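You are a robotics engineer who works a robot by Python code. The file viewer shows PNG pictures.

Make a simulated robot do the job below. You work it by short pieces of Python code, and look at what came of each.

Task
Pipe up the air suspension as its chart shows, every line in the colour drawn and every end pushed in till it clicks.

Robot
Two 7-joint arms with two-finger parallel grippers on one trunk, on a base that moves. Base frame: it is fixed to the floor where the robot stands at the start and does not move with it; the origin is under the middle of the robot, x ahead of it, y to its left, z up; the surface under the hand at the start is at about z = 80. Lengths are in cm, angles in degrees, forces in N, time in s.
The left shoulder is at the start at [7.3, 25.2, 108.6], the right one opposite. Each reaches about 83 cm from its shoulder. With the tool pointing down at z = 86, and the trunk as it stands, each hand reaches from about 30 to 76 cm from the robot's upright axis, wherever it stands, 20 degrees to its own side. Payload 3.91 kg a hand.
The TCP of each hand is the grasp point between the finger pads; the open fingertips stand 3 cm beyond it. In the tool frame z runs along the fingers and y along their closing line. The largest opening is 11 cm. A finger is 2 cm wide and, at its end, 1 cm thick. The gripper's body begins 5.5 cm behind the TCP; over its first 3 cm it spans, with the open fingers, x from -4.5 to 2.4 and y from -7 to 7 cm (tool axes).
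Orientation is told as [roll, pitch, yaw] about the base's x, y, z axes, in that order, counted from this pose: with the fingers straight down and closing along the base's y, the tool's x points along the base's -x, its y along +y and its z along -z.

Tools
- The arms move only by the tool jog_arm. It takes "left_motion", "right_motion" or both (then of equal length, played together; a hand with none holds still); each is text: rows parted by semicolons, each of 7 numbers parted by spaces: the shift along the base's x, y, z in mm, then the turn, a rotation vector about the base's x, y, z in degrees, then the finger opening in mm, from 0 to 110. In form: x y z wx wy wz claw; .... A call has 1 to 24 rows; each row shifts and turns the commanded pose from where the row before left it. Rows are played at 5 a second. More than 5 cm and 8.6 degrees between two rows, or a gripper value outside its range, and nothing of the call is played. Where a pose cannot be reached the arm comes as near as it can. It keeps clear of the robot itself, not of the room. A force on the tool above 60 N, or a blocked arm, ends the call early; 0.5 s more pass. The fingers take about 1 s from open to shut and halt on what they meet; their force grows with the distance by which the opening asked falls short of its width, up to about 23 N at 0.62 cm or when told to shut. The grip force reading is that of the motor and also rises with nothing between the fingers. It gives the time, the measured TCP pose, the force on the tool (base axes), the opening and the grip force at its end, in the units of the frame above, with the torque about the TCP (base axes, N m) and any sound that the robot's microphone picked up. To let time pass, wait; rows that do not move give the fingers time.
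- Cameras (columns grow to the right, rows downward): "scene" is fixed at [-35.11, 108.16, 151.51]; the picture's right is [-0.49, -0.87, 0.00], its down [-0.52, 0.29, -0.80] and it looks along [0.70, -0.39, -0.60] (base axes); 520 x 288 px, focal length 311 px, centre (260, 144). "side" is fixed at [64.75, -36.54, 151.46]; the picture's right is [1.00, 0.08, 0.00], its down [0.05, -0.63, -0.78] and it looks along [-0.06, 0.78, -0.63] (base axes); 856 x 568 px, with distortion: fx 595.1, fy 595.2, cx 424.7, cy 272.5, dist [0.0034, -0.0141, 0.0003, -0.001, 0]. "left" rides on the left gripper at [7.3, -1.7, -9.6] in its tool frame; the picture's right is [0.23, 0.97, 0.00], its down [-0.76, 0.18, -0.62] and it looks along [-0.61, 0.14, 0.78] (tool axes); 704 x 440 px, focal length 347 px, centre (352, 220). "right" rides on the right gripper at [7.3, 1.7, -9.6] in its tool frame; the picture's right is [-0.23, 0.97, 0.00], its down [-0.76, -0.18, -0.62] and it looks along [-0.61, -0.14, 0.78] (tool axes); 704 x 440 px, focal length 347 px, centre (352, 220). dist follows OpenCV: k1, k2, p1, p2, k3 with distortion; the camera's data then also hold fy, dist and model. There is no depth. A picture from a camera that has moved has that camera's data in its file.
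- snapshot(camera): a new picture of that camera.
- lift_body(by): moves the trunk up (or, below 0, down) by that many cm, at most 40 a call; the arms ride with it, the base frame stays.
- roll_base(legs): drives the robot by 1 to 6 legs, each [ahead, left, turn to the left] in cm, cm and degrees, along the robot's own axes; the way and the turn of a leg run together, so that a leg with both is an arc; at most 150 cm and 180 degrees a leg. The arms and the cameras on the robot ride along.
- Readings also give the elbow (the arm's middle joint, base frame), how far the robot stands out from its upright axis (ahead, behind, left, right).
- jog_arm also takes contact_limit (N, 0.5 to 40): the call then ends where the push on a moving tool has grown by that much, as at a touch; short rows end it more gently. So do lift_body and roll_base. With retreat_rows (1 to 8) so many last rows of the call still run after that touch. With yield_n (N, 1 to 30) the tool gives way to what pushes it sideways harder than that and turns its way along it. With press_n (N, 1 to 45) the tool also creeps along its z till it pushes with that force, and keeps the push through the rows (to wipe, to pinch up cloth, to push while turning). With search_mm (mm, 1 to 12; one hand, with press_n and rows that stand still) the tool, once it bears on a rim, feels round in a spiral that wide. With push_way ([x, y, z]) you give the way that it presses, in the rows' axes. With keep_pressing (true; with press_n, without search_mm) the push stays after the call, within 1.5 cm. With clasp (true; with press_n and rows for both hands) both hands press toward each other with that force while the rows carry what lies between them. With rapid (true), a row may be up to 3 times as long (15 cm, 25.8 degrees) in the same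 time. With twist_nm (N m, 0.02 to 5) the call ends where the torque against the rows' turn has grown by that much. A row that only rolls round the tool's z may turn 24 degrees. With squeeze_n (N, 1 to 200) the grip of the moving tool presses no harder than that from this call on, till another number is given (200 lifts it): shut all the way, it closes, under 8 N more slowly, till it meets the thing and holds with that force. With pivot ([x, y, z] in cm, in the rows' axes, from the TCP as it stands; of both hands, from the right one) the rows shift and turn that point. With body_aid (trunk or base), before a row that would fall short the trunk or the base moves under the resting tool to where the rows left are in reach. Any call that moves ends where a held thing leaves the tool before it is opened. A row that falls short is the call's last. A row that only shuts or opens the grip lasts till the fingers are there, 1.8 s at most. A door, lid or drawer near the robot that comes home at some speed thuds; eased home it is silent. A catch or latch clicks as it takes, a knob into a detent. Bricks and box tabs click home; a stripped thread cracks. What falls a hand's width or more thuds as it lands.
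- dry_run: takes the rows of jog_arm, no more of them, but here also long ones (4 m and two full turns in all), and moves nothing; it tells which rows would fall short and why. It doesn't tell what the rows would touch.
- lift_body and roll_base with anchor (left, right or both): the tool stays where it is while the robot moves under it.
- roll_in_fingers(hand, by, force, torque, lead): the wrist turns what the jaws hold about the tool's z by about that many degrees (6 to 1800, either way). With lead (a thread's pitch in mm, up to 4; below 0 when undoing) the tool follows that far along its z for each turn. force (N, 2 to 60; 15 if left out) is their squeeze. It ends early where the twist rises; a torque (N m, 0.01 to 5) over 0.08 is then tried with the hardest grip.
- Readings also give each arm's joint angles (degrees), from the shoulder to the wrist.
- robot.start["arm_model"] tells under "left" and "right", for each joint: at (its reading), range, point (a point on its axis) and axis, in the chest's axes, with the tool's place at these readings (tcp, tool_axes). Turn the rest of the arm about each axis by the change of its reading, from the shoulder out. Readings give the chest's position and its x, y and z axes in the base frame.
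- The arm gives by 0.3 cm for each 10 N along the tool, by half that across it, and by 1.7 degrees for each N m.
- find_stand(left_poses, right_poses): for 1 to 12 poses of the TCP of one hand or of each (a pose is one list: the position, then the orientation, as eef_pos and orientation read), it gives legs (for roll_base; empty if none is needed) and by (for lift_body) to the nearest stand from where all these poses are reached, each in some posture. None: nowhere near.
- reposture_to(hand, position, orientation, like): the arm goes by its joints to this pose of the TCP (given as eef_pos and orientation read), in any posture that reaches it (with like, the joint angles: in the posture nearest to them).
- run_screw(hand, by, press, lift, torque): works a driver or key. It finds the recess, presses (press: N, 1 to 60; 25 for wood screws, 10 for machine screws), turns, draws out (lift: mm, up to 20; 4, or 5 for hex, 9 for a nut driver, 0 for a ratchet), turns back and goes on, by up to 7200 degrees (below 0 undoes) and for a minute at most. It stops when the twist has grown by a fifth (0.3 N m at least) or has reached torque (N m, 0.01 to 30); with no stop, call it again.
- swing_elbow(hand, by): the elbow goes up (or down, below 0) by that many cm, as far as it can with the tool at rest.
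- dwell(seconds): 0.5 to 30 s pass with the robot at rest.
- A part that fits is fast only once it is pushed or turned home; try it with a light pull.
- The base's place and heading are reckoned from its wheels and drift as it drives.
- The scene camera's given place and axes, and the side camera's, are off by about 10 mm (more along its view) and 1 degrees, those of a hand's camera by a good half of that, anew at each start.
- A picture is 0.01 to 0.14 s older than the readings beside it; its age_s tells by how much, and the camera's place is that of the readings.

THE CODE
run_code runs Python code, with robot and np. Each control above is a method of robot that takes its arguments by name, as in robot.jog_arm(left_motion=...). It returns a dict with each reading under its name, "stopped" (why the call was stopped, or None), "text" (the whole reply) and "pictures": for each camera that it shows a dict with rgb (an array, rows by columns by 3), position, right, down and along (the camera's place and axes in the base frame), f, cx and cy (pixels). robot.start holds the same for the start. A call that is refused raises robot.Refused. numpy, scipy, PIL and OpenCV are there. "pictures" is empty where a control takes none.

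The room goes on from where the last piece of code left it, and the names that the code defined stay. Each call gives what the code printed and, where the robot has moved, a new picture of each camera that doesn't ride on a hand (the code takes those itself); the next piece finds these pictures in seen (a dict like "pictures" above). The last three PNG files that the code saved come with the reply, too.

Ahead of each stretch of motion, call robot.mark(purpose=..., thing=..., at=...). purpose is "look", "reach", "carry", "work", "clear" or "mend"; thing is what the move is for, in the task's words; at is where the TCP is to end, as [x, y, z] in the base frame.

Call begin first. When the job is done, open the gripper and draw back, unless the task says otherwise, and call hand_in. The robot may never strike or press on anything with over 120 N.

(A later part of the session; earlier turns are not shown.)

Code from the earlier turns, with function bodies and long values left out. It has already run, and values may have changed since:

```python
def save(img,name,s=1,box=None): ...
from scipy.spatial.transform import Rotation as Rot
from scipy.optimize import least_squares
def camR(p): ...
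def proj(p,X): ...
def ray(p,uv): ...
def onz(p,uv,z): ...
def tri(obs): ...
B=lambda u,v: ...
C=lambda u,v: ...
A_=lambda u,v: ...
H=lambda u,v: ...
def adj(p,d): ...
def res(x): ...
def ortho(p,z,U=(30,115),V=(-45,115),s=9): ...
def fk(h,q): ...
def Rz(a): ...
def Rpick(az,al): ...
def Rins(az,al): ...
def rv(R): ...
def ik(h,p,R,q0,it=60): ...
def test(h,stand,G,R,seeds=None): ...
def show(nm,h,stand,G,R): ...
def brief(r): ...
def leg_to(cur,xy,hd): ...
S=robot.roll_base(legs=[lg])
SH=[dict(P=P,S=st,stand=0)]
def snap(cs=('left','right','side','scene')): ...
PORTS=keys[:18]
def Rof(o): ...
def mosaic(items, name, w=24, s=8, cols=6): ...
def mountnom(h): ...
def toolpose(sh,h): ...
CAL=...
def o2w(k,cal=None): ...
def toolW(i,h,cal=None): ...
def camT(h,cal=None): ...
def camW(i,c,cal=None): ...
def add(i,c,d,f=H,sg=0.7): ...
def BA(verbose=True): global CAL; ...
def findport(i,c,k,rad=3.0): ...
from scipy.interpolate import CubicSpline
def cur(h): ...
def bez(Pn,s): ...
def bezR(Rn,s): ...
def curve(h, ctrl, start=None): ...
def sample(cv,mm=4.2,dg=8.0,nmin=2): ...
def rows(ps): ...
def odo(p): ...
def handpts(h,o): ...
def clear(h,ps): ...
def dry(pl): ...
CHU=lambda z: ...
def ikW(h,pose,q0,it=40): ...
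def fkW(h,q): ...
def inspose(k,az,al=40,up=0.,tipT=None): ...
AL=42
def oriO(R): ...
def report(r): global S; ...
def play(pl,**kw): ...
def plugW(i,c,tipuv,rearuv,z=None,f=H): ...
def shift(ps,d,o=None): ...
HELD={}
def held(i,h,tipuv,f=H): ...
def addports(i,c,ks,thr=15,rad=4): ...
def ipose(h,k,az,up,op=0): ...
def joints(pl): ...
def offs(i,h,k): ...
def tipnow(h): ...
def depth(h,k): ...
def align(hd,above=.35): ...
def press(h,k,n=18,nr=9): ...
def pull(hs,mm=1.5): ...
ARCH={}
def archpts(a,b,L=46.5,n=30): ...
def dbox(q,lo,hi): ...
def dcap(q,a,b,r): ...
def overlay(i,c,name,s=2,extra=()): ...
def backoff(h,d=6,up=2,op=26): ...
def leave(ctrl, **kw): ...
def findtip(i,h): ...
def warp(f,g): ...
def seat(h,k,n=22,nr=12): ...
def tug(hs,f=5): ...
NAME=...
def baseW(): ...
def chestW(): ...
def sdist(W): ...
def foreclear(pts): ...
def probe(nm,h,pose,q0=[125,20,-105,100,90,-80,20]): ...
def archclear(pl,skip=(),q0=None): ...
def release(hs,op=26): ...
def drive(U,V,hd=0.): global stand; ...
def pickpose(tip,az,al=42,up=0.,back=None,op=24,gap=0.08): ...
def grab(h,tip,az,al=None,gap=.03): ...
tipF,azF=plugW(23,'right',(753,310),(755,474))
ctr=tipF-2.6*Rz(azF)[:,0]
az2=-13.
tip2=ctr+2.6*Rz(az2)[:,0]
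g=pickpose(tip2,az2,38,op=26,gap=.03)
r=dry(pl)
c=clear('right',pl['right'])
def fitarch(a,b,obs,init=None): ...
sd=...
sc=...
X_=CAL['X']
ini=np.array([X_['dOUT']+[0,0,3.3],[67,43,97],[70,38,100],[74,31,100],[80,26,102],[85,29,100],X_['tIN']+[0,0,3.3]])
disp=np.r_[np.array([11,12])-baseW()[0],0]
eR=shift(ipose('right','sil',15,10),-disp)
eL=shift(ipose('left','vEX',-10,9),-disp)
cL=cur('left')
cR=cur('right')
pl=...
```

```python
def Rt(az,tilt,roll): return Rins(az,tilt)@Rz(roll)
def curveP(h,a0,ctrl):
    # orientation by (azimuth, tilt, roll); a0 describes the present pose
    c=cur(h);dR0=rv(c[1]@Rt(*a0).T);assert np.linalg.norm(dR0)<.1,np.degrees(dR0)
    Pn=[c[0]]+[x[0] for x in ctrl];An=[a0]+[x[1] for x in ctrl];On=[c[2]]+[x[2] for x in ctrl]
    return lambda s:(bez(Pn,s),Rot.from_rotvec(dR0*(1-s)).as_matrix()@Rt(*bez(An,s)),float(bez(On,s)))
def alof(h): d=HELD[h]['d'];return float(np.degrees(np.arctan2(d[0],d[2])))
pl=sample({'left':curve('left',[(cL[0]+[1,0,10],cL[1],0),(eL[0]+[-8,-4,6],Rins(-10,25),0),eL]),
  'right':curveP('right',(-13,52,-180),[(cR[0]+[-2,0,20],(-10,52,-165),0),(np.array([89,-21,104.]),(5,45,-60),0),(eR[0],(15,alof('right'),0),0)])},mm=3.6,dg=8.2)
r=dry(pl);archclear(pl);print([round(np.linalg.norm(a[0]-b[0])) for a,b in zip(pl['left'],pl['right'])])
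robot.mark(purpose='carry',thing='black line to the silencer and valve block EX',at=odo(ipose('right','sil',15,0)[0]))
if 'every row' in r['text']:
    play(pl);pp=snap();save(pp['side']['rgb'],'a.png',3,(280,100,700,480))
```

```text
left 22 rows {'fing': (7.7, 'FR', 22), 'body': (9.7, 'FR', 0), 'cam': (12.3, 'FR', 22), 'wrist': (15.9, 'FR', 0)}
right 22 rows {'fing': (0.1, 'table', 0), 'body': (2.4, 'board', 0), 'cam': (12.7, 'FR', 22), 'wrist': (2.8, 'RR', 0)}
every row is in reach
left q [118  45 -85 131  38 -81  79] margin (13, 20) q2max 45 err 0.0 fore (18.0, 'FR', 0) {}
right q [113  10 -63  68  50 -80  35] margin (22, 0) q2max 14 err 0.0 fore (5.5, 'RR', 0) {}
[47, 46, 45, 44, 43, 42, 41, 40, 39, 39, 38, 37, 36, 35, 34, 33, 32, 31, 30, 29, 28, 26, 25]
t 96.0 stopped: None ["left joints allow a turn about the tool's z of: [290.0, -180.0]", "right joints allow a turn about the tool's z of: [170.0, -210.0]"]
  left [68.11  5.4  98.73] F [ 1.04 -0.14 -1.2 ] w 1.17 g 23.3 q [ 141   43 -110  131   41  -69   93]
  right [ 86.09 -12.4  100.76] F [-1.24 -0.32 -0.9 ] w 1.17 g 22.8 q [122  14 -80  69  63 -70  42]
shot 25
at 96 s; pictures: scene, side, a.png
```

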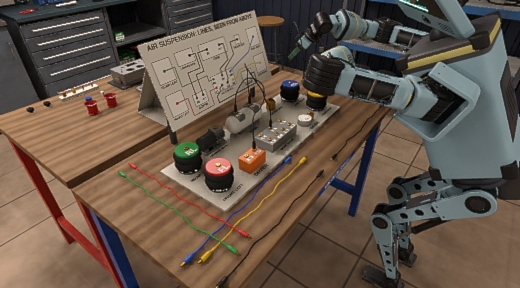

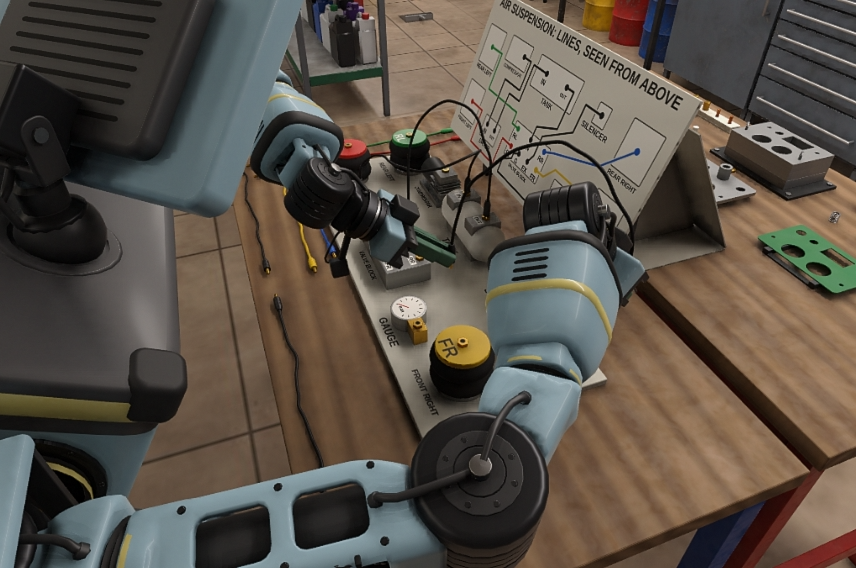

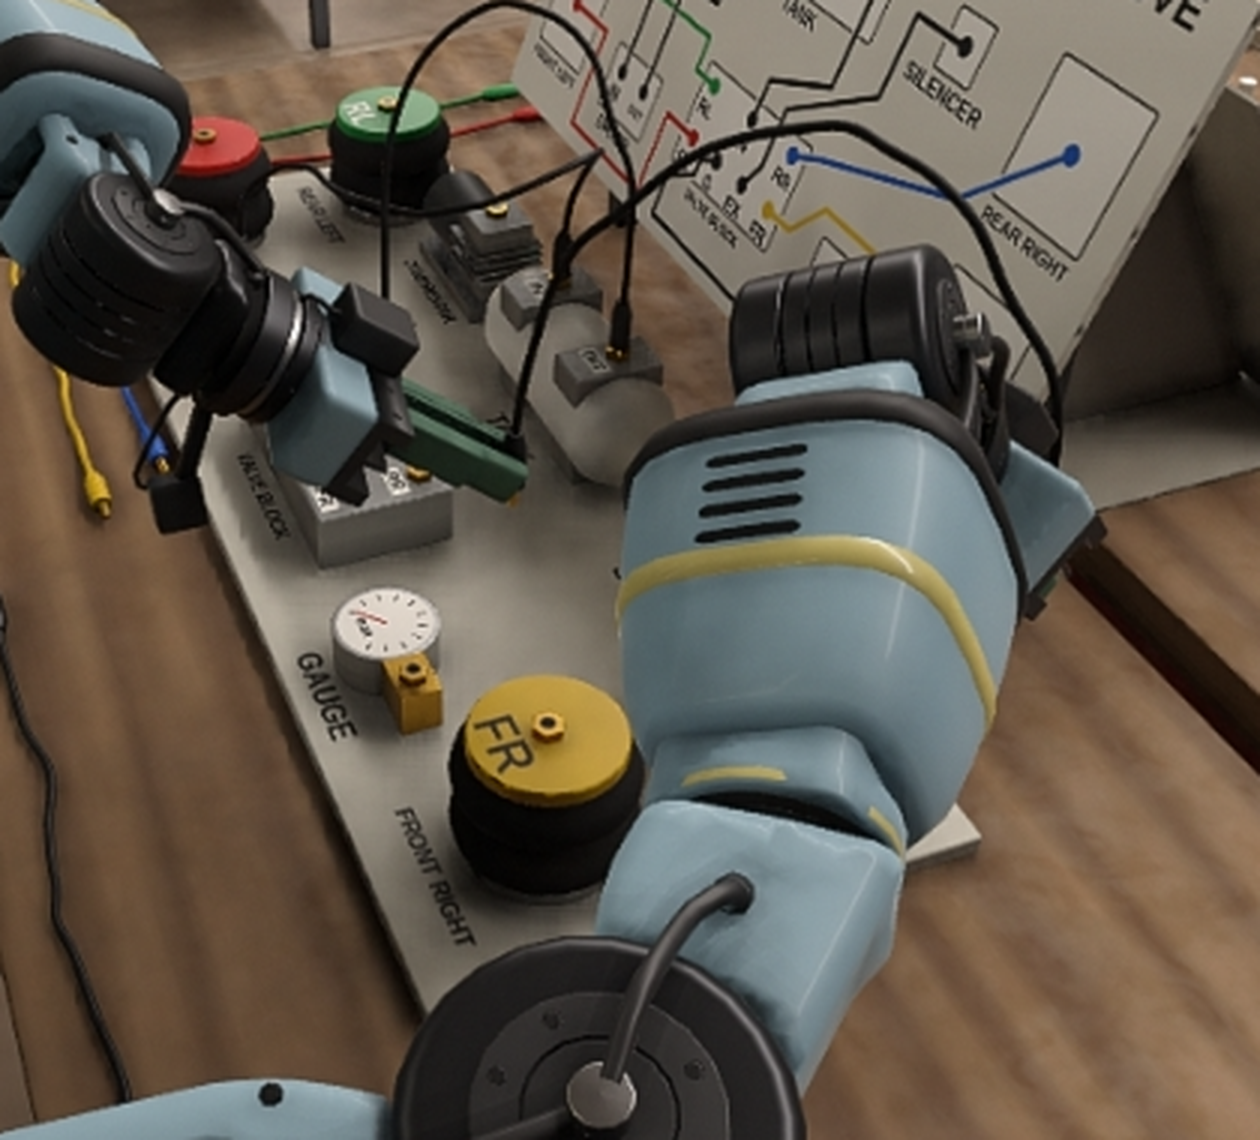

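```python
drive(11,12)
pp=snap();save(pp['right']['rgb'],'r.png',2);save(pp['left']['rgb'],'l.png',2)
i=len(SH)-1
for h in['left','right']:
    q=camW(i,h);print(h,{k:np.round(proj(q,CAL['X'][k])[0]*2).tolist() for k in PORTS if 0<proj(q,CAL['X'][k])[0][0]<704 and 0<proj(q,CAL['X'][k])[0][1]<300})
```

```text
t 98.7 stopped: None []
  left [64.73 25.25 98.87] F [-0.18  0.08 -1.1 ] w 1.17 g 22.5 q [ 141   43 -110  131   41  -69   93]
  right [ 82.72   7.61 100.74] F [ 1.3  -0.03 -0.9 ] w 1.17 g 23.1 q [122  14 -80  68  64 -70  42]
(array([11.31, 11.85]), np.float64(-0.5397225159728407))
shot 26
left {'comp': [1154.0, 293.0], 'tIN': [902.0, 271.0], 'tOUT': [713.0, 239.0], 'vRL': [1129.0, 17.0], 'sil': [429.0, 113.0], 'RR': [119.0, 124.0]}
right {}
at 99 s; pictures: scene, side, r.png, l.png
```

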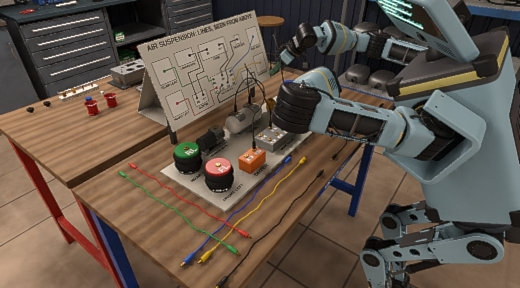

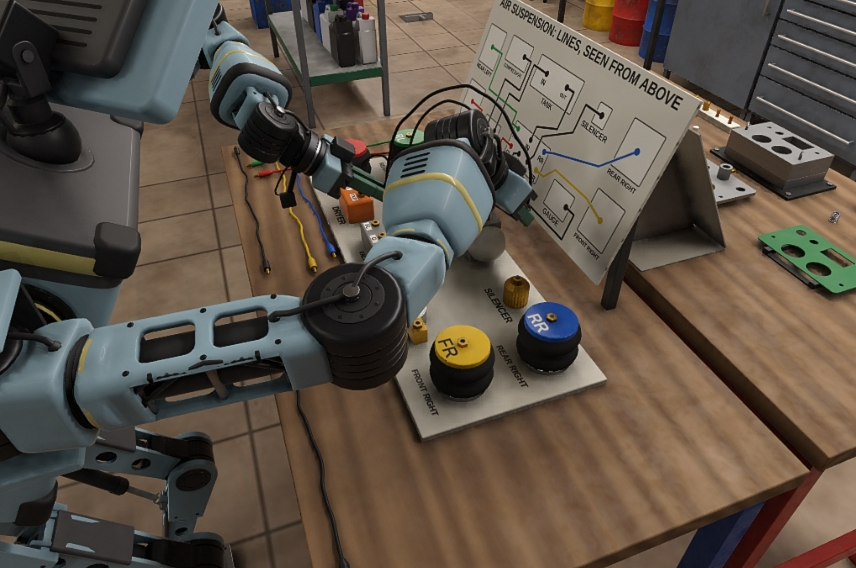

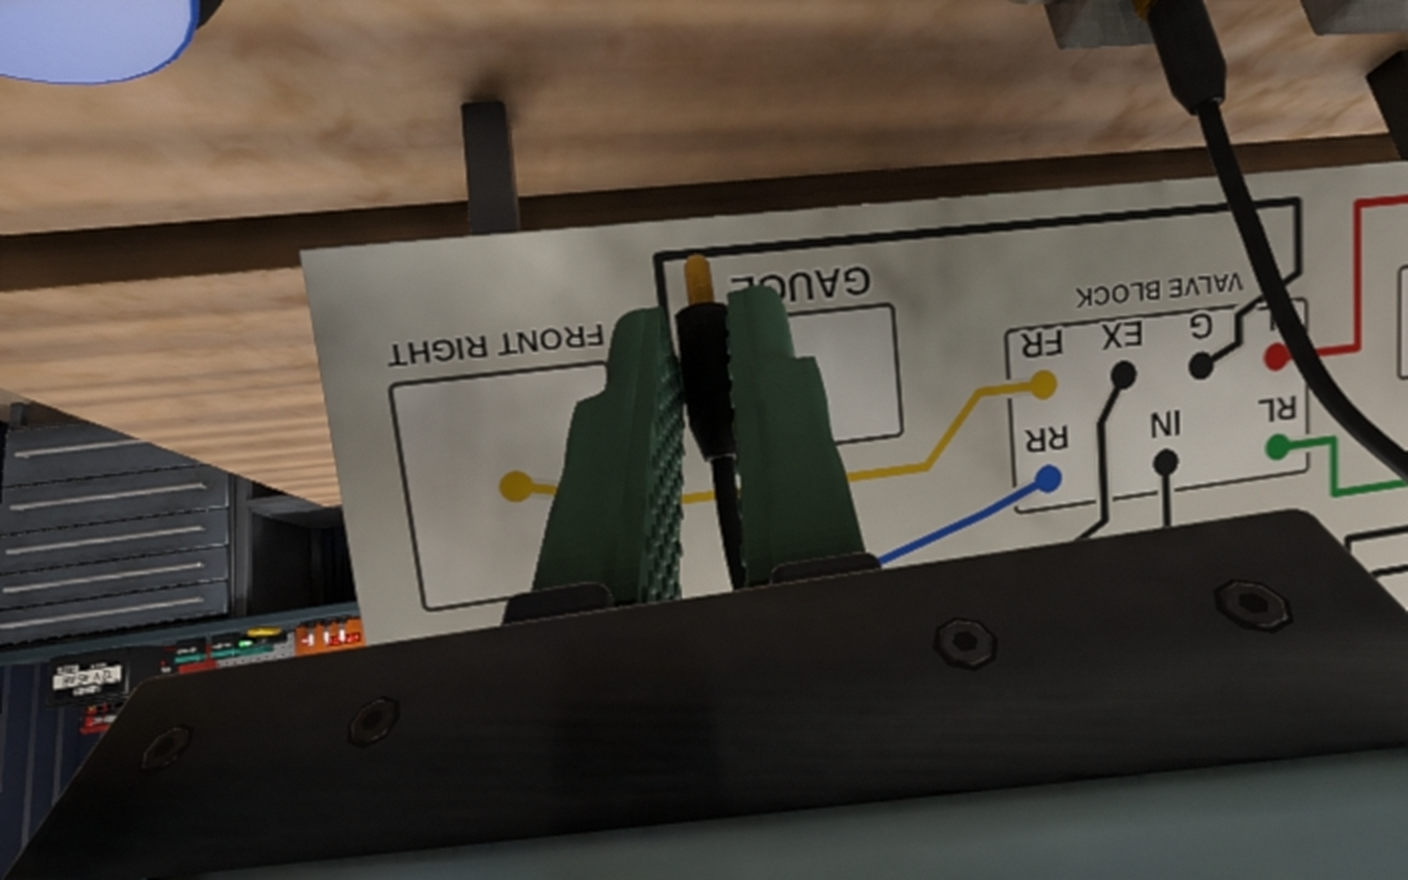

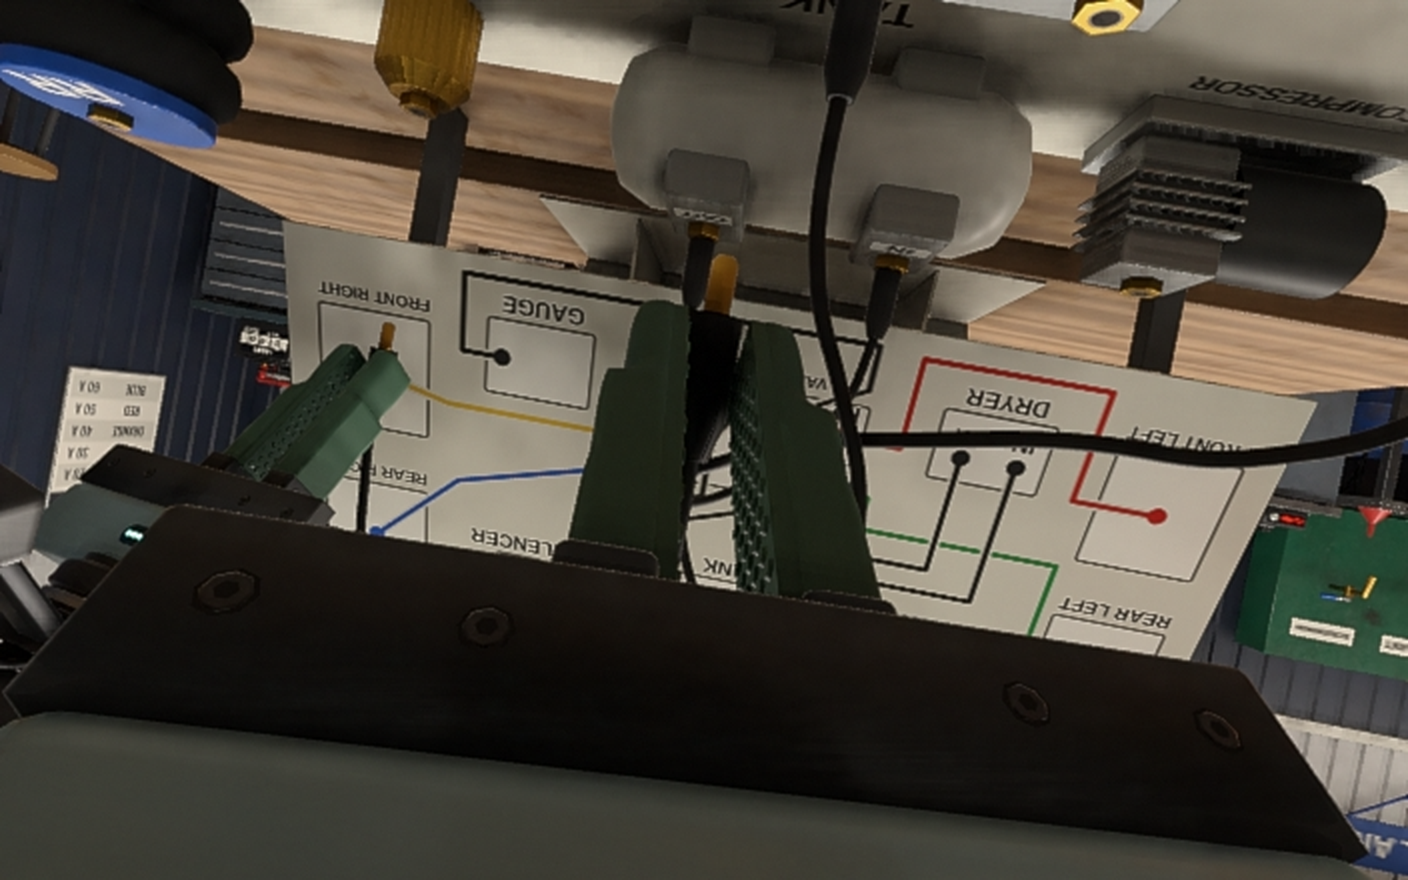

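```python
add(26,'left',dict(vRL=(1107,19),comp=(1140,291),sil=(419,107),RR=(111,121)),sg=.8);BA()
def retip(h,uv,f=H):
    q=camT(h);r_=ray(q,f(*uv));t=HELD[h]['tip'];n=q['position']+r_*((t-q['position'])@r_);print('retip',h,t,'->',n);HELD[h]['tip']=n;HELD[h]['uv']=np.array(f(*uv))
retip('right',(696,254))
eR=ipose('right','sil',15,1.8);eL=ipose('left','vEX',-10,2.6)
pl=sample({'left':curve('left',[eL]),'right':curve('right',[eR])},mm=2.8)
r=dry(pl)
if 'every row' in r['text']:
    play(pl);pp=snap();save(pp['right']['rgb'],'r.png',2);save(pp['left']['rgb'],'l.png',2)
    i=len(SH)-1;addports(i,'left',['vEX','vG','vFR','vRR','vFL','vRL'],rad=6);addports(i,'right',['sil'],rad=6,thr=8)
```

```text
rms 0.52 fg [0.98 2.95 0.1 ]
left [ 0.25 -0.12 -0.59  0.38  0.72  0.2 ] [0.03 0.02 0.04 0.07 0.11 0.07]
right [ 0.03 -0.2  -0.14 -0.41 -0.21 -0.63] [0.03 0.03 0.04 0.07 0.1  0.07]
stand 2 [-0.05  0.36 -0.01  0.42] [0.12 0.09 0.05 0.15]
stand 3 [-0.28  0.81  0.02  0.72] [0.11 0.11 0.04 0.21]
out: []
retip right [ 1.13 -0.02  4.73] -> [1.14 0.07 4.75]
left 4 rows {'fing': (4.1, 'valve', 4), 'body': (9.0, 'valve', 4), 'cam': (9.2, 'table', 4), 'wrist': (15.3, 'valve', 4)}
right 4 rows {'fing': (3.4, 'sil', 4), 'body': (5.9, 'RR', 4), 'cam': (6.2, 'FR', 4), 'wrist': (11.0, 'FR', 4)}
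every row is in reach
t 100.1 stopped: None ["left joints allow a turn about the tool's z of: [300.0, -170.0]", "right joints allow a turn about the tool's z of: [170.0, -220.0]"]
  left [64.37 25.48 92.17] F [-0.2  -0.46 -0.7 ] w 1.17 g 22.9 q [ 131   42 -114  130   28  -70   98]
  right [82.55  7.67 92.35] F [ 0.36  0.06 -0.4 ] w 1.17 g 22.9 q [114  14 -83  70  57 -65  45]
shot 27
27 left vEX score 99 off [-1.9  0.6]
27 left vG score 103 off [-1.4  0.8]
27 left vFR score 93 off [-2.3  0.7]
27 left vRR score 72 off [-1.4  0.7]
27 left vFL score 96 off [-0.2  0.6]
27 left vRL score 67 off [0.  0.7]
27 right sil score 41 off [-1.2  0.2]
at 100 s; pictures: scene, side, r.png, l.png
```

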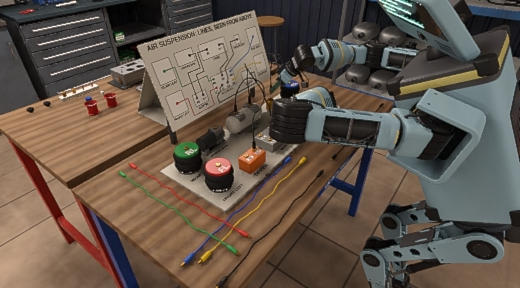

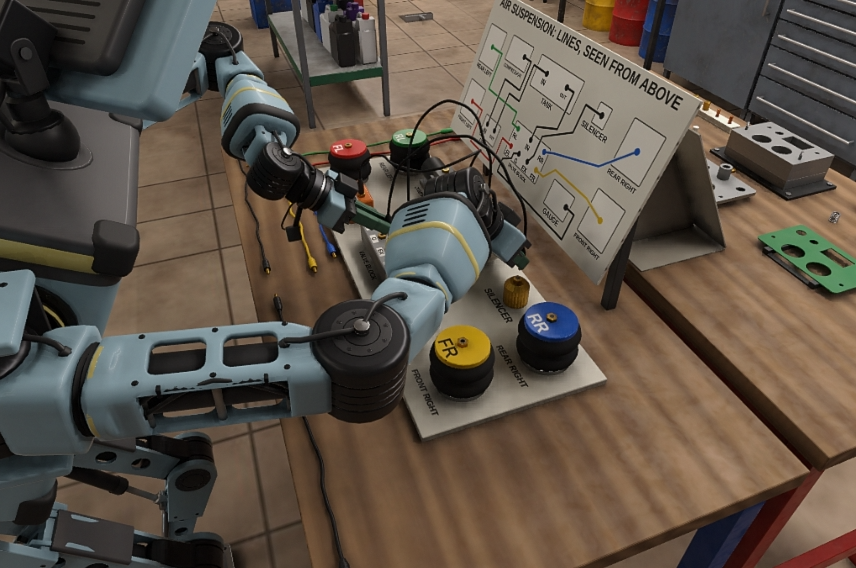

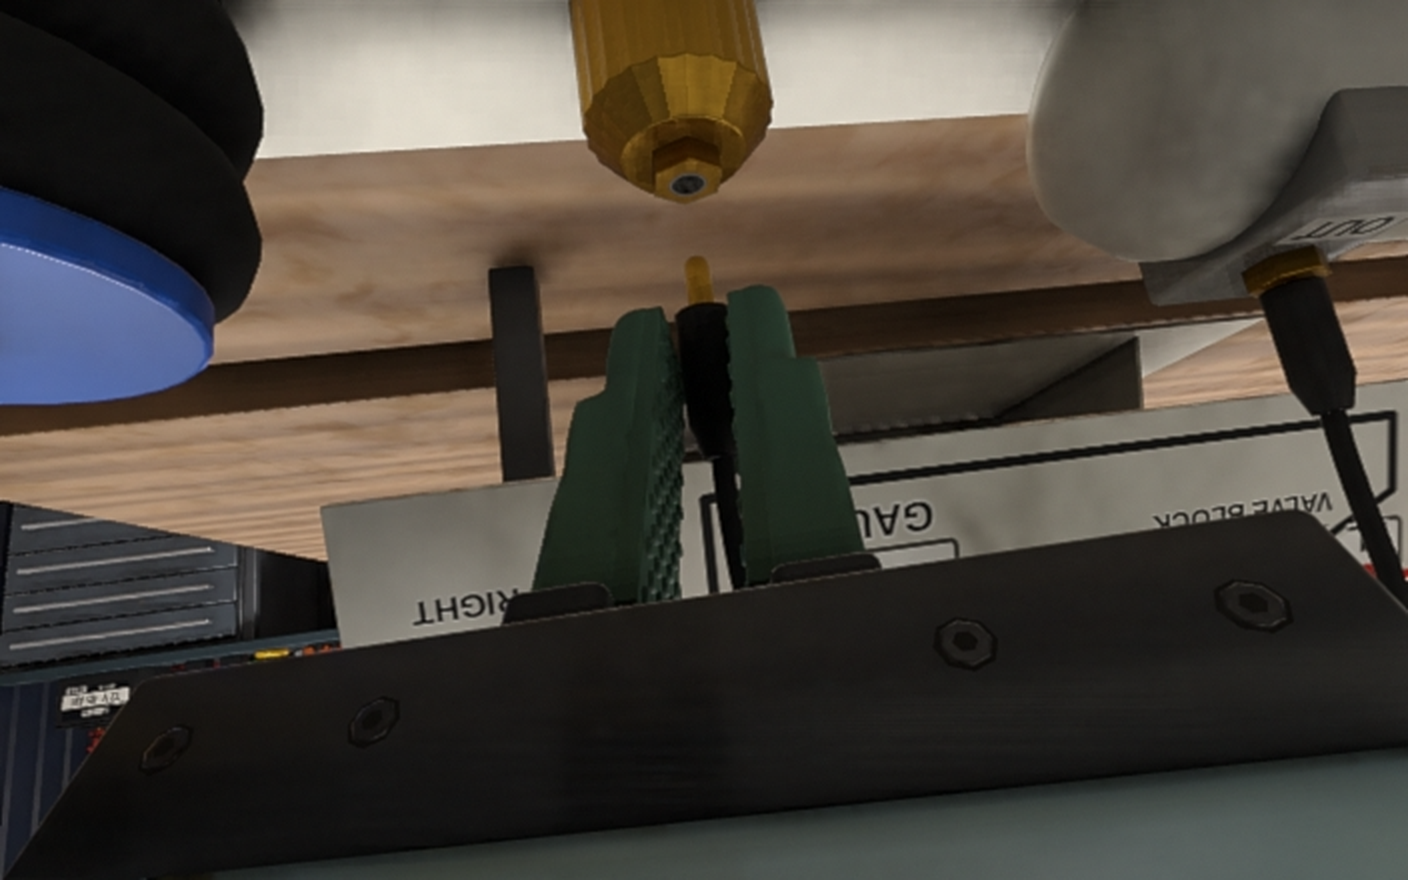

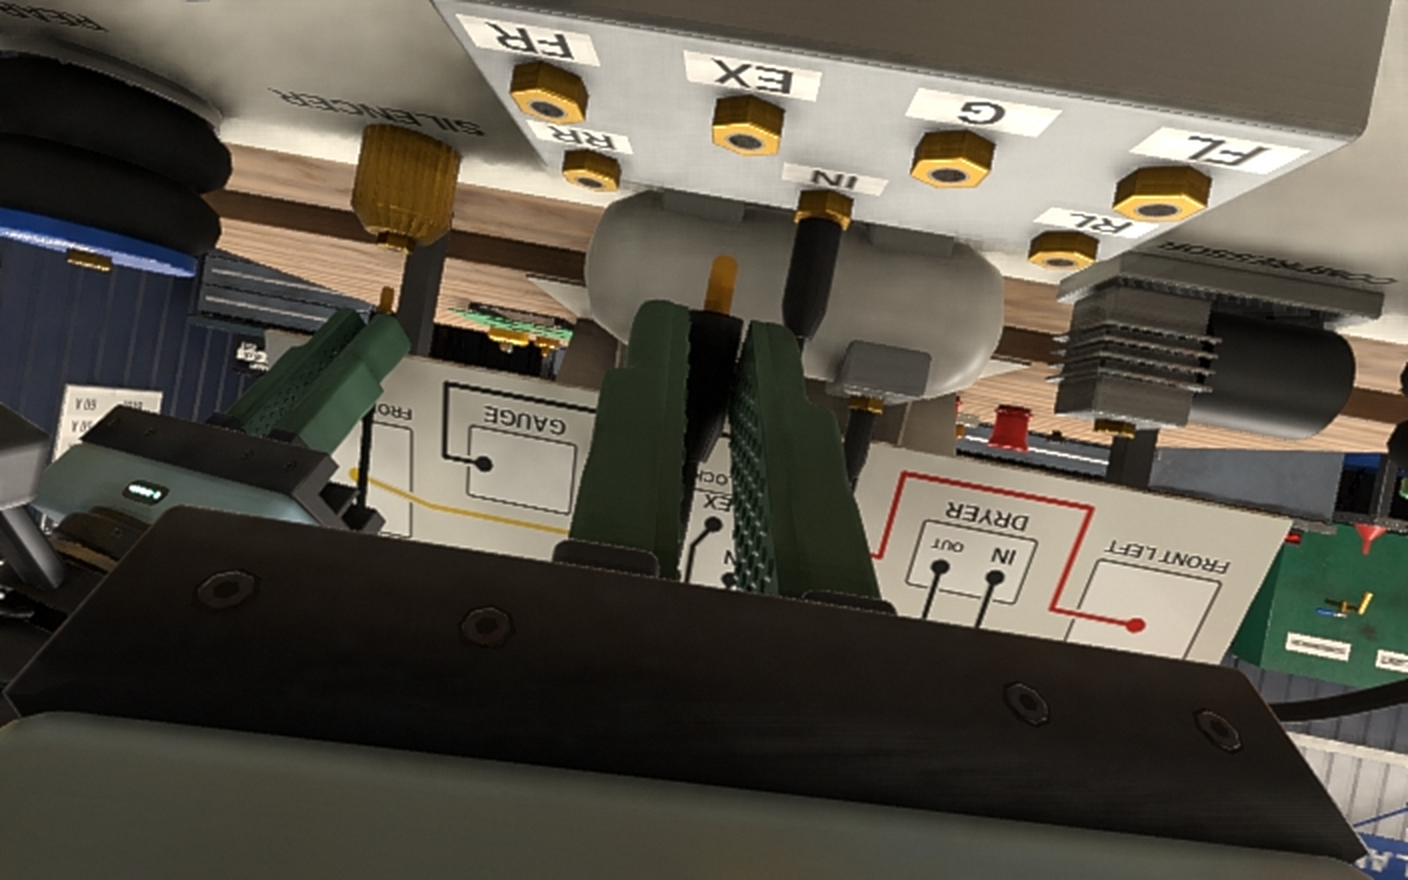

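```python
add(27,'left',dict(sil=(395,248)),sg=.8);BA()
dR=offs(27,'right','sil');dL=offs(27,'left','vEX')
def cross(i,h,k,c,name='a.png'):
    p,R=toolW(i,h);tp=p+R@HELD[h]['tip'];q=camW(i,c);u=proj(q,tp)[0];v_=proj(q,CAL['X'][k])[0]
    return (f'{h} from {c}',q['rgb'],(u+v_)/2,[u,v_])
mosaic([cross(27,'right','sil','left'),cross(27,'right','sil','right'),cross(27,'left','vEX','left')],'a.png',w=80,s=6,cols=3)
```

```text
rms 0.51 fg [0.98 2.95 0.1 ]
left [ 0.25 -0.12 -0.59  0.39  0.71  0.2 ] [0.03 0.02 0.04 0.06 0.09 0.07]
right [ 0.03 -0.2  -0.15 -0.41 -0.21 -0.63] [0.03 0.03 0.04 0.07 0.1  0.06]
stand 2 [-0.05  0.36 -0.01  0.41] [0.12 0.09 0.04 0.15]
stand 3 [-0.2   0.88 -0.01  0.59] [0.08 0.07 0.04 0.14]
out: []
right sil port [84.53  8.36 86.25] seen [84.53  8.36 86.25] tip [84.52  8.3  87.98] delta [ 0.01  0.05 -1.74] axis [ 0.   -0.01 -1.  ]
left vEX port [66.8  25.11 85.81] seen [66.8  25.11 85.81] tip [66.86 25.15 88.29] delta [-0.06 -0.05 -2.48] axis [-0. -0. -1.]
at 100 s; pictures: a.png
```

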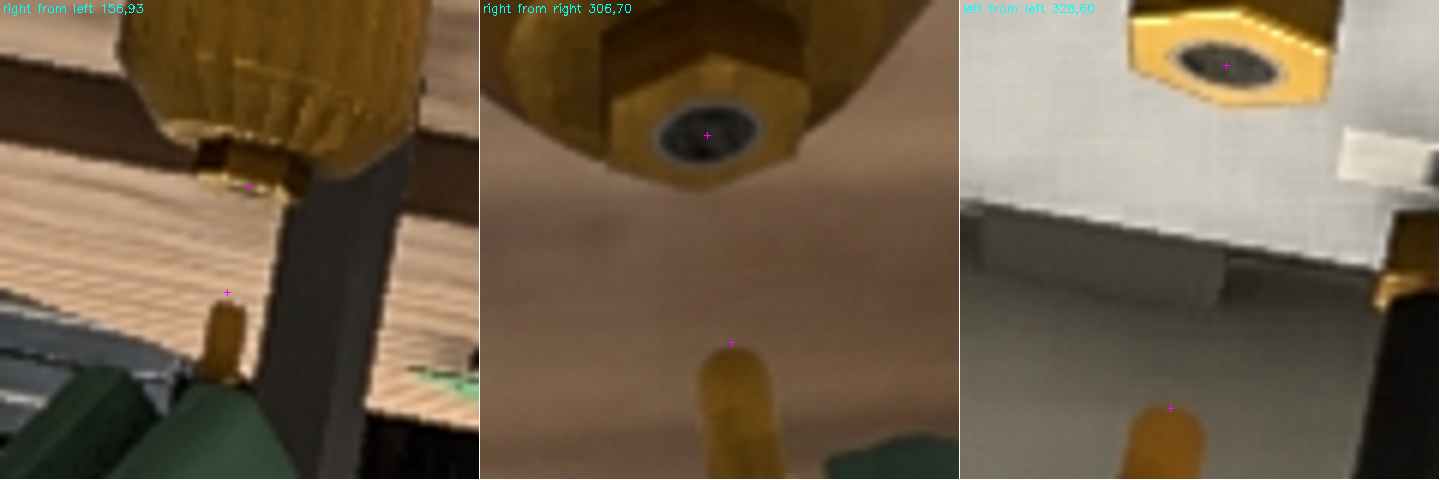

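```python
def tug(h,k,f=5):
    kk=1.35 if CAL['X'][k][0]>78 else 1.85
    m=min(20,max(0,(S[h+'_wrist_force'][2]+f)/kk))
    robot.mark(purpose='work',thing=f'light pull on the end in {NAME[k]}',at=odo(cur(h)[0]))
    r=robot.jog_arm(**{h+'_motion':'; '.join([f'0 0 {m/3:.2f} 0 0 0 0']*3+['0 0 0 0 0 0 0']*2)});report(r)
    F=r[h+'_mean force'][2]
    if F>-2.5:
        r=robot.jog_arm(**{h+'_motion':f'0 0 {(F+5)/kk+.5:.2f} 0 0 0 0; 0 0 0 0 0 0 0; 0 0 0 0 0 0 0'});report(r);F=r[h+'_mean force'][2]
    d=depth(h,k);print('  PULL',F,'held' if d[2]<-1.1 and F<-2 else 'DOUBT');return d[2]<-1.1 and F<-2
def finish(order,dd):
    h0=order[0][0]
    robot.mark(purpose='carry',thing='line ends to '+' and '.join(NAME[k] for _,k in order),at=odo(cur(h0)[0]+dd[h0]+[0,0,.3]))
    align(dd,.3)
    for h,k in order:
        if not seat(h,k) or not tug(h,k):return False
    return True
ok=finish([('right','sil'),('left','vEX')],{'right':dR,'left':dL});print(ok)
pp=snap();save(pp['right']['rgb'],'r.png',1.5);save(pp['left']['rgb'],'l.png',1.5)
```

```text
t 100.9 stopped: None ["left joints allow a turn about the tool's z of: [300.0, -170.0]", "right joints allow a turn about the tool's z of: [170.0, -220.0]"]
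  left [64.37 25.46 90.1 ] F [ 0.3   0.19 -0.4 ] w 1.17 g 23.0 q [ 129   41 -115  129   25  -70   99]
  right [82.74  7.75 91.09] F [-0.27 -0.86  0.1 ] w 1.17 g 22.8 q [113  14 -83  70  56 -64  45]
t 103.5 stopped: None ["right joints allow a turn about the tool's z of: [170.0, -230.0]"]
  left [64.25 25.53 90.11] F [-0.01 -0.76  0.4 ] w 1.17 g 22.5 q [ 129   41 -115  129   25  -69   99]
  right [82.61  7.84 90.52] F [ 0.02 -1.43 22.2 ] w 1.16 g 23.2 q [112  15 -83  70  53 -62  46]
  tip - port sil [ 0.17  0.1  -0.1 ]
  mean F [-0.61, -1.8, 16.91]
  NO SNAP
False
shot 28
at 104 s; pictures: scene, side, r.png, l.png
```

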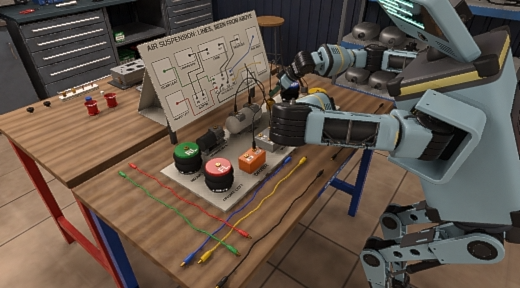

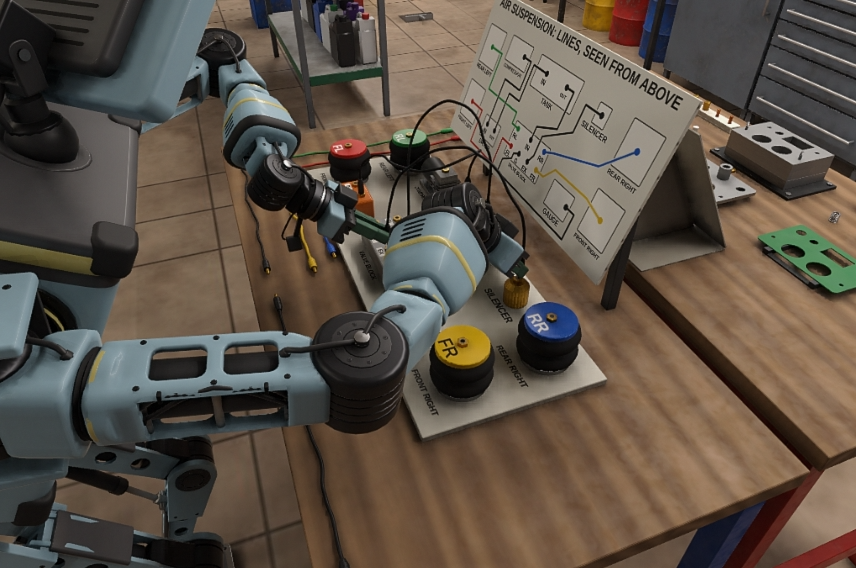

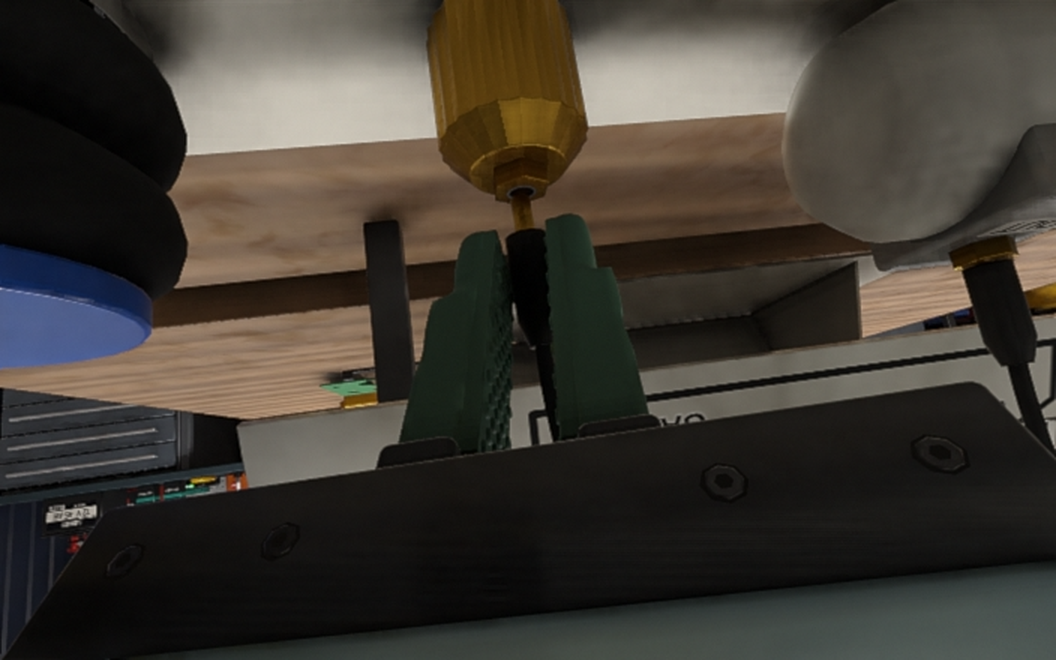

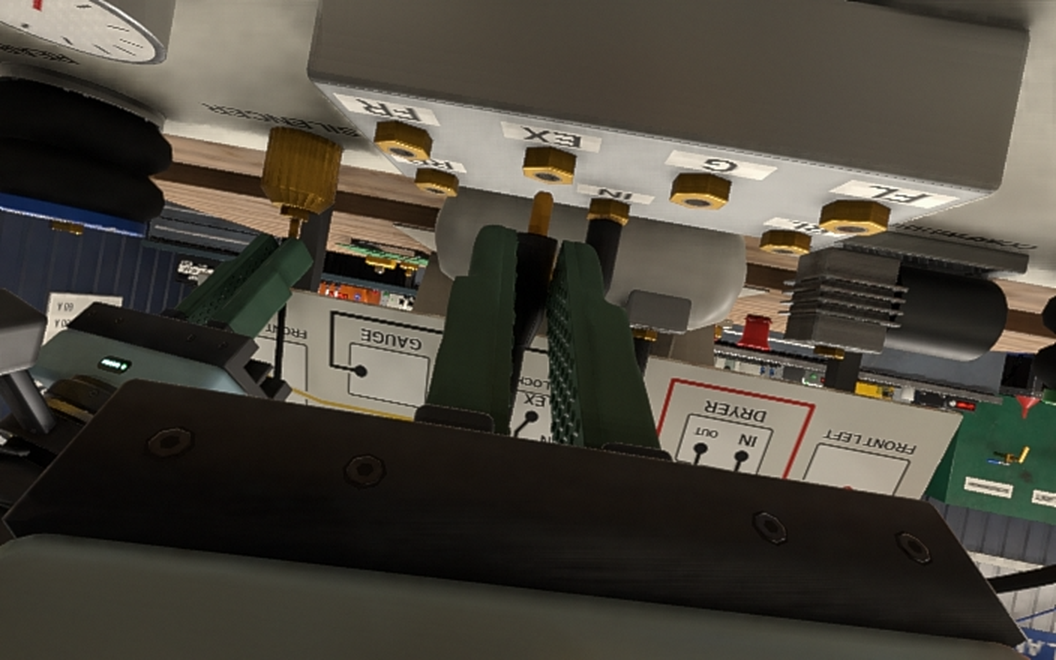

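```python
mosaic([cross(28,'right','sil','left'),cross(28,'right','sil','right'),cross(28,'right','sil','side')],'a.png',w=48,s=10,cols=3)
print(cur('right')[1][:,2],S['right_orientation'],SH[27]['S']['right_orientation'],S['right_wrist_torque'])
```

```text
[ 0.62  0.16 -0.77] [-0.3, -40.0, 39.3] [-0.2, -38.1, 39.2] [0.23, -0.42, -0.04]
at 104 s; pictures: a.png
```

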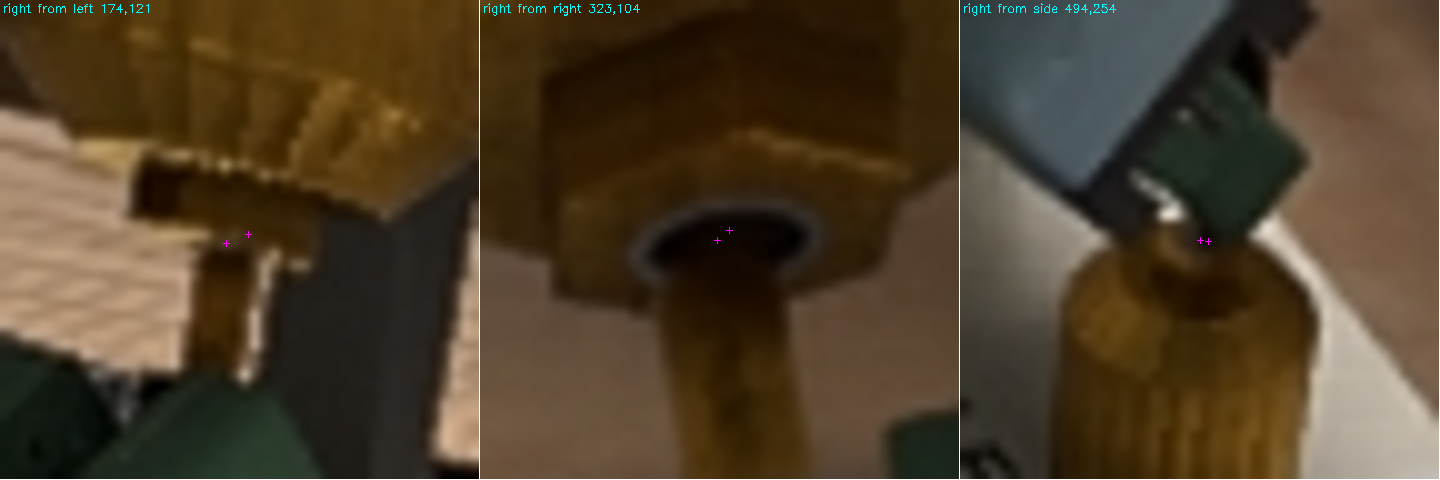

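```python
robot.mark(purpose='mend',thing='find the silencer port with the plug',at=odo(cur('right')[0]-[0,0,1.25]))
r=robot.jog_arm(right_motion='0 0 0 0 0 0 0; 0 0 0 0 0 0 0',press_n=22,search_mm=3,push_way=[0,0,-1]);report(r);depth('right','sil')
pp=snap();i=len(SH)-1
mosaic([cross(i,'right','sil','left'),cross(i,'right','sil','right'),cross(i,'right','sil','side')],'a.png',w=60,s=8,cols=3)
```

```text
t 107.5 stopped: stopped in row 2 (right hand): it sank and bears again, or is held from two sides; the commanded pose is now the measured one ["right joints allow a turn about the tool's z of: [170.0, -220.0]", 'the right tool went since the first touch: [-0.01, -0.1, -1.12]', 'heard: snap', 'stopped in row 2 (right hand): it sank and bears again, or is held from two sides; the commanded pose is now the measured one']
  left [64.38 25.56 90.08] F [-0.36 -0.06 -0.3 ] w 1.17 g 23.3 q [ 129   41 -115  129   25  -69   99]
  right [82.58  7.79 89.48] F [-3.32 -0.82  1.2 ] w 1.16 g 23.1 q [111  14 -81  67  58 -63  42]
  tip - port sil [-0.24  0.15 -1.28]
shot 29
at 108 s; pictures: scene, side, a.png
```

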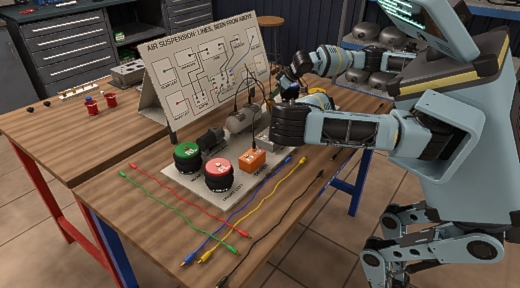

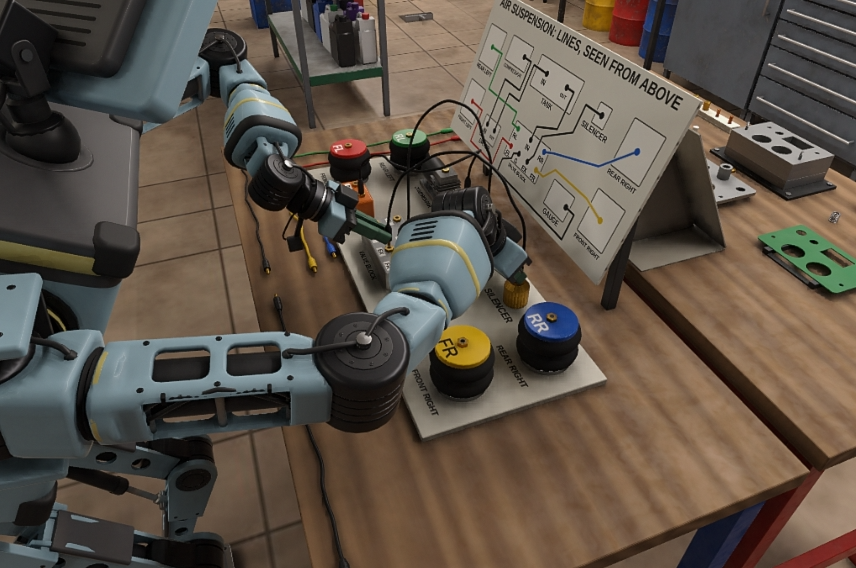

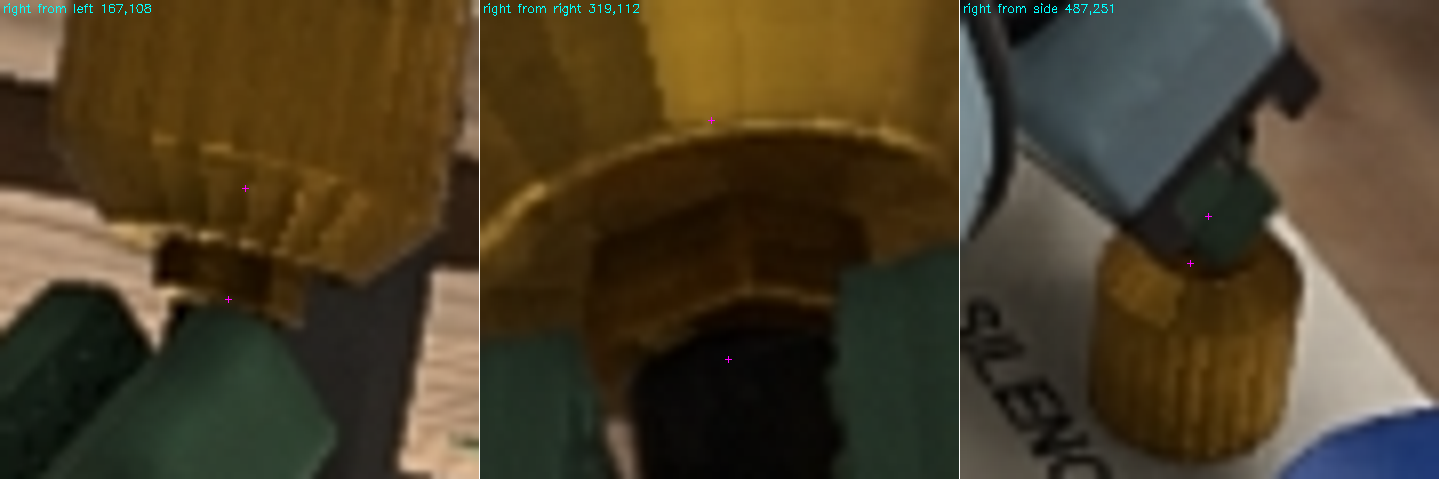

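```python
def seat(h,k,corr=(0,0)):
    robot.mark(purpose='work',thing=f'push the line end into {NAME[k]}',at=odo(cur(h)[0]-[0,0,tipnow(h)[2]-CAL['X'][k][2]+1.35]))
    c=cur(h);dz=tipnow(h)[2]-CAL['X'][k][2]+.5
    ps=[c,shift(c,[corr[0],corr[1],-dz*.25],0),shift(c,[corr[0],corr[1],-dz*.6],0),shift(c,[corr[0],corr[1],-dz],0)]
    r=play({h:ps},contact_limit=4);d=depth(h,k)
    if d[2]<-.3:
        r=press(h,k,22,10);ok='snap' in r['text']
        if not ok and depth(h,k)[2]<-.5: r=press(h,k,25,7);ok='snap' in r['text']
    else:
        r=robot.jog_arm(**{h+'_motion':'0 0 0 0 0 0 0; 0 0 0 0 0 0 0'},press_n=22,search_mm=3,push_way=[0,0,-1]);report(r);depth(h,k);ok='snap' in r['text']
    print('  SNAP' if ok else '  NO SNAP');return ok
if tug('right','sil'):
    addports(29,'left',['vG','vFR','vFL','vRR','vRL'],rad=5);BA(False)
    d=offs(29,'left','vEX')
    if seat('left','vEX',d[:2]): tug('left','vEX')
pp=snap();save(pp['left']['rgb'],'l.png',1.5)
```

```text
t 108.6 stopped: None ["right joints allow a turn about the tool's z of: [170.0, -220.0]"]
  left [64.43 25.58 90.07] F [-0.5   0.11  0.5 ] w 1.17 g 22.6 q [ 129   41 -115  129   25  -69   99]
  right [82.6  7.8 89.5] F [-2.82  0.05 -3.3 ] w 1.16 g 22.8 q [111  14 -81  67  58 -64  41]
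  tip - port sil [-0.25  0.15 -1.28]
  PULL -3.97 held
29 left vG score 69 off [-0.6  0.4]
29 left vFR score 67 off [-0.5  0.3]
29 left vFL score 61 off [-1.   0.4]
29 left vRR score 43 off [-0.4  0.3]
29 left vRL score 42 off [-1.4  0.3]
left vEX port [66.79 25.11 85.82] seen [66.79 25.11 85.82] tip [66.75 25.1  86.23] delta [ 0.05  0.   -0.41] axis [-0. -0. -1.]
t 109.6 stopped: None ["left joints allow a turn about the tool's z of: [300.0, -170.0]"]
  left [64.4  25.57 89.35] F [-1.18  1.29  3.3 ] w 1.17 g 22.9 q [ 128   41 -116  129   23  -69  100]
  right [82.6   7.81 89.5 ] F [-3.2   1.42 -5.2 ] w 1.16 g 22.7 q [111  14 -81  67  58 -64  41]
  tip - port vEX [-0.   -0.   -0.33]
t 111.8 stopped: None ["left joints allow a turn about the tool's z of: [300.0, -170.0]", 'heard: snap']
  left [64.34 25.63 88.25] F [-4.68  2.52 21.5 ] w 1.17 g 22.7 q [ 126   41 -116  129   20  -70  101]
  right [82.61  7.8  89.53] F [ -2.18  -0.23 -11.  ] w 1.16 g 23.1 q [111  13 -81  66  58 -64  41]
  tip - port vEX [ 0.03  0.05 -1.37]
  mean F [-4.32, -0.24, 15.18]
  SNAP
t 112.9 stopped: None ["left joints allow a turn about the tool's z of: [300.0, -170.0]"]
  left [64.47 25.56 88.32] F [-1.45 -0.56 -6.6 ] w 1.17 g 22.9 q [ 126   41 -115  128   23  -69   99]
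  right [82.75  7.77 89.3 ] F [-6.59  0.19 -8.7 ] w 1.16 g 23.1 q [111  14 -81  67  58 -64  41]
  tip - port vEX [ 0.03 -0.01 -1.38]
  PULL -5.78 held
shot 30
at 113 s; pictures: scene, side, l.png
```

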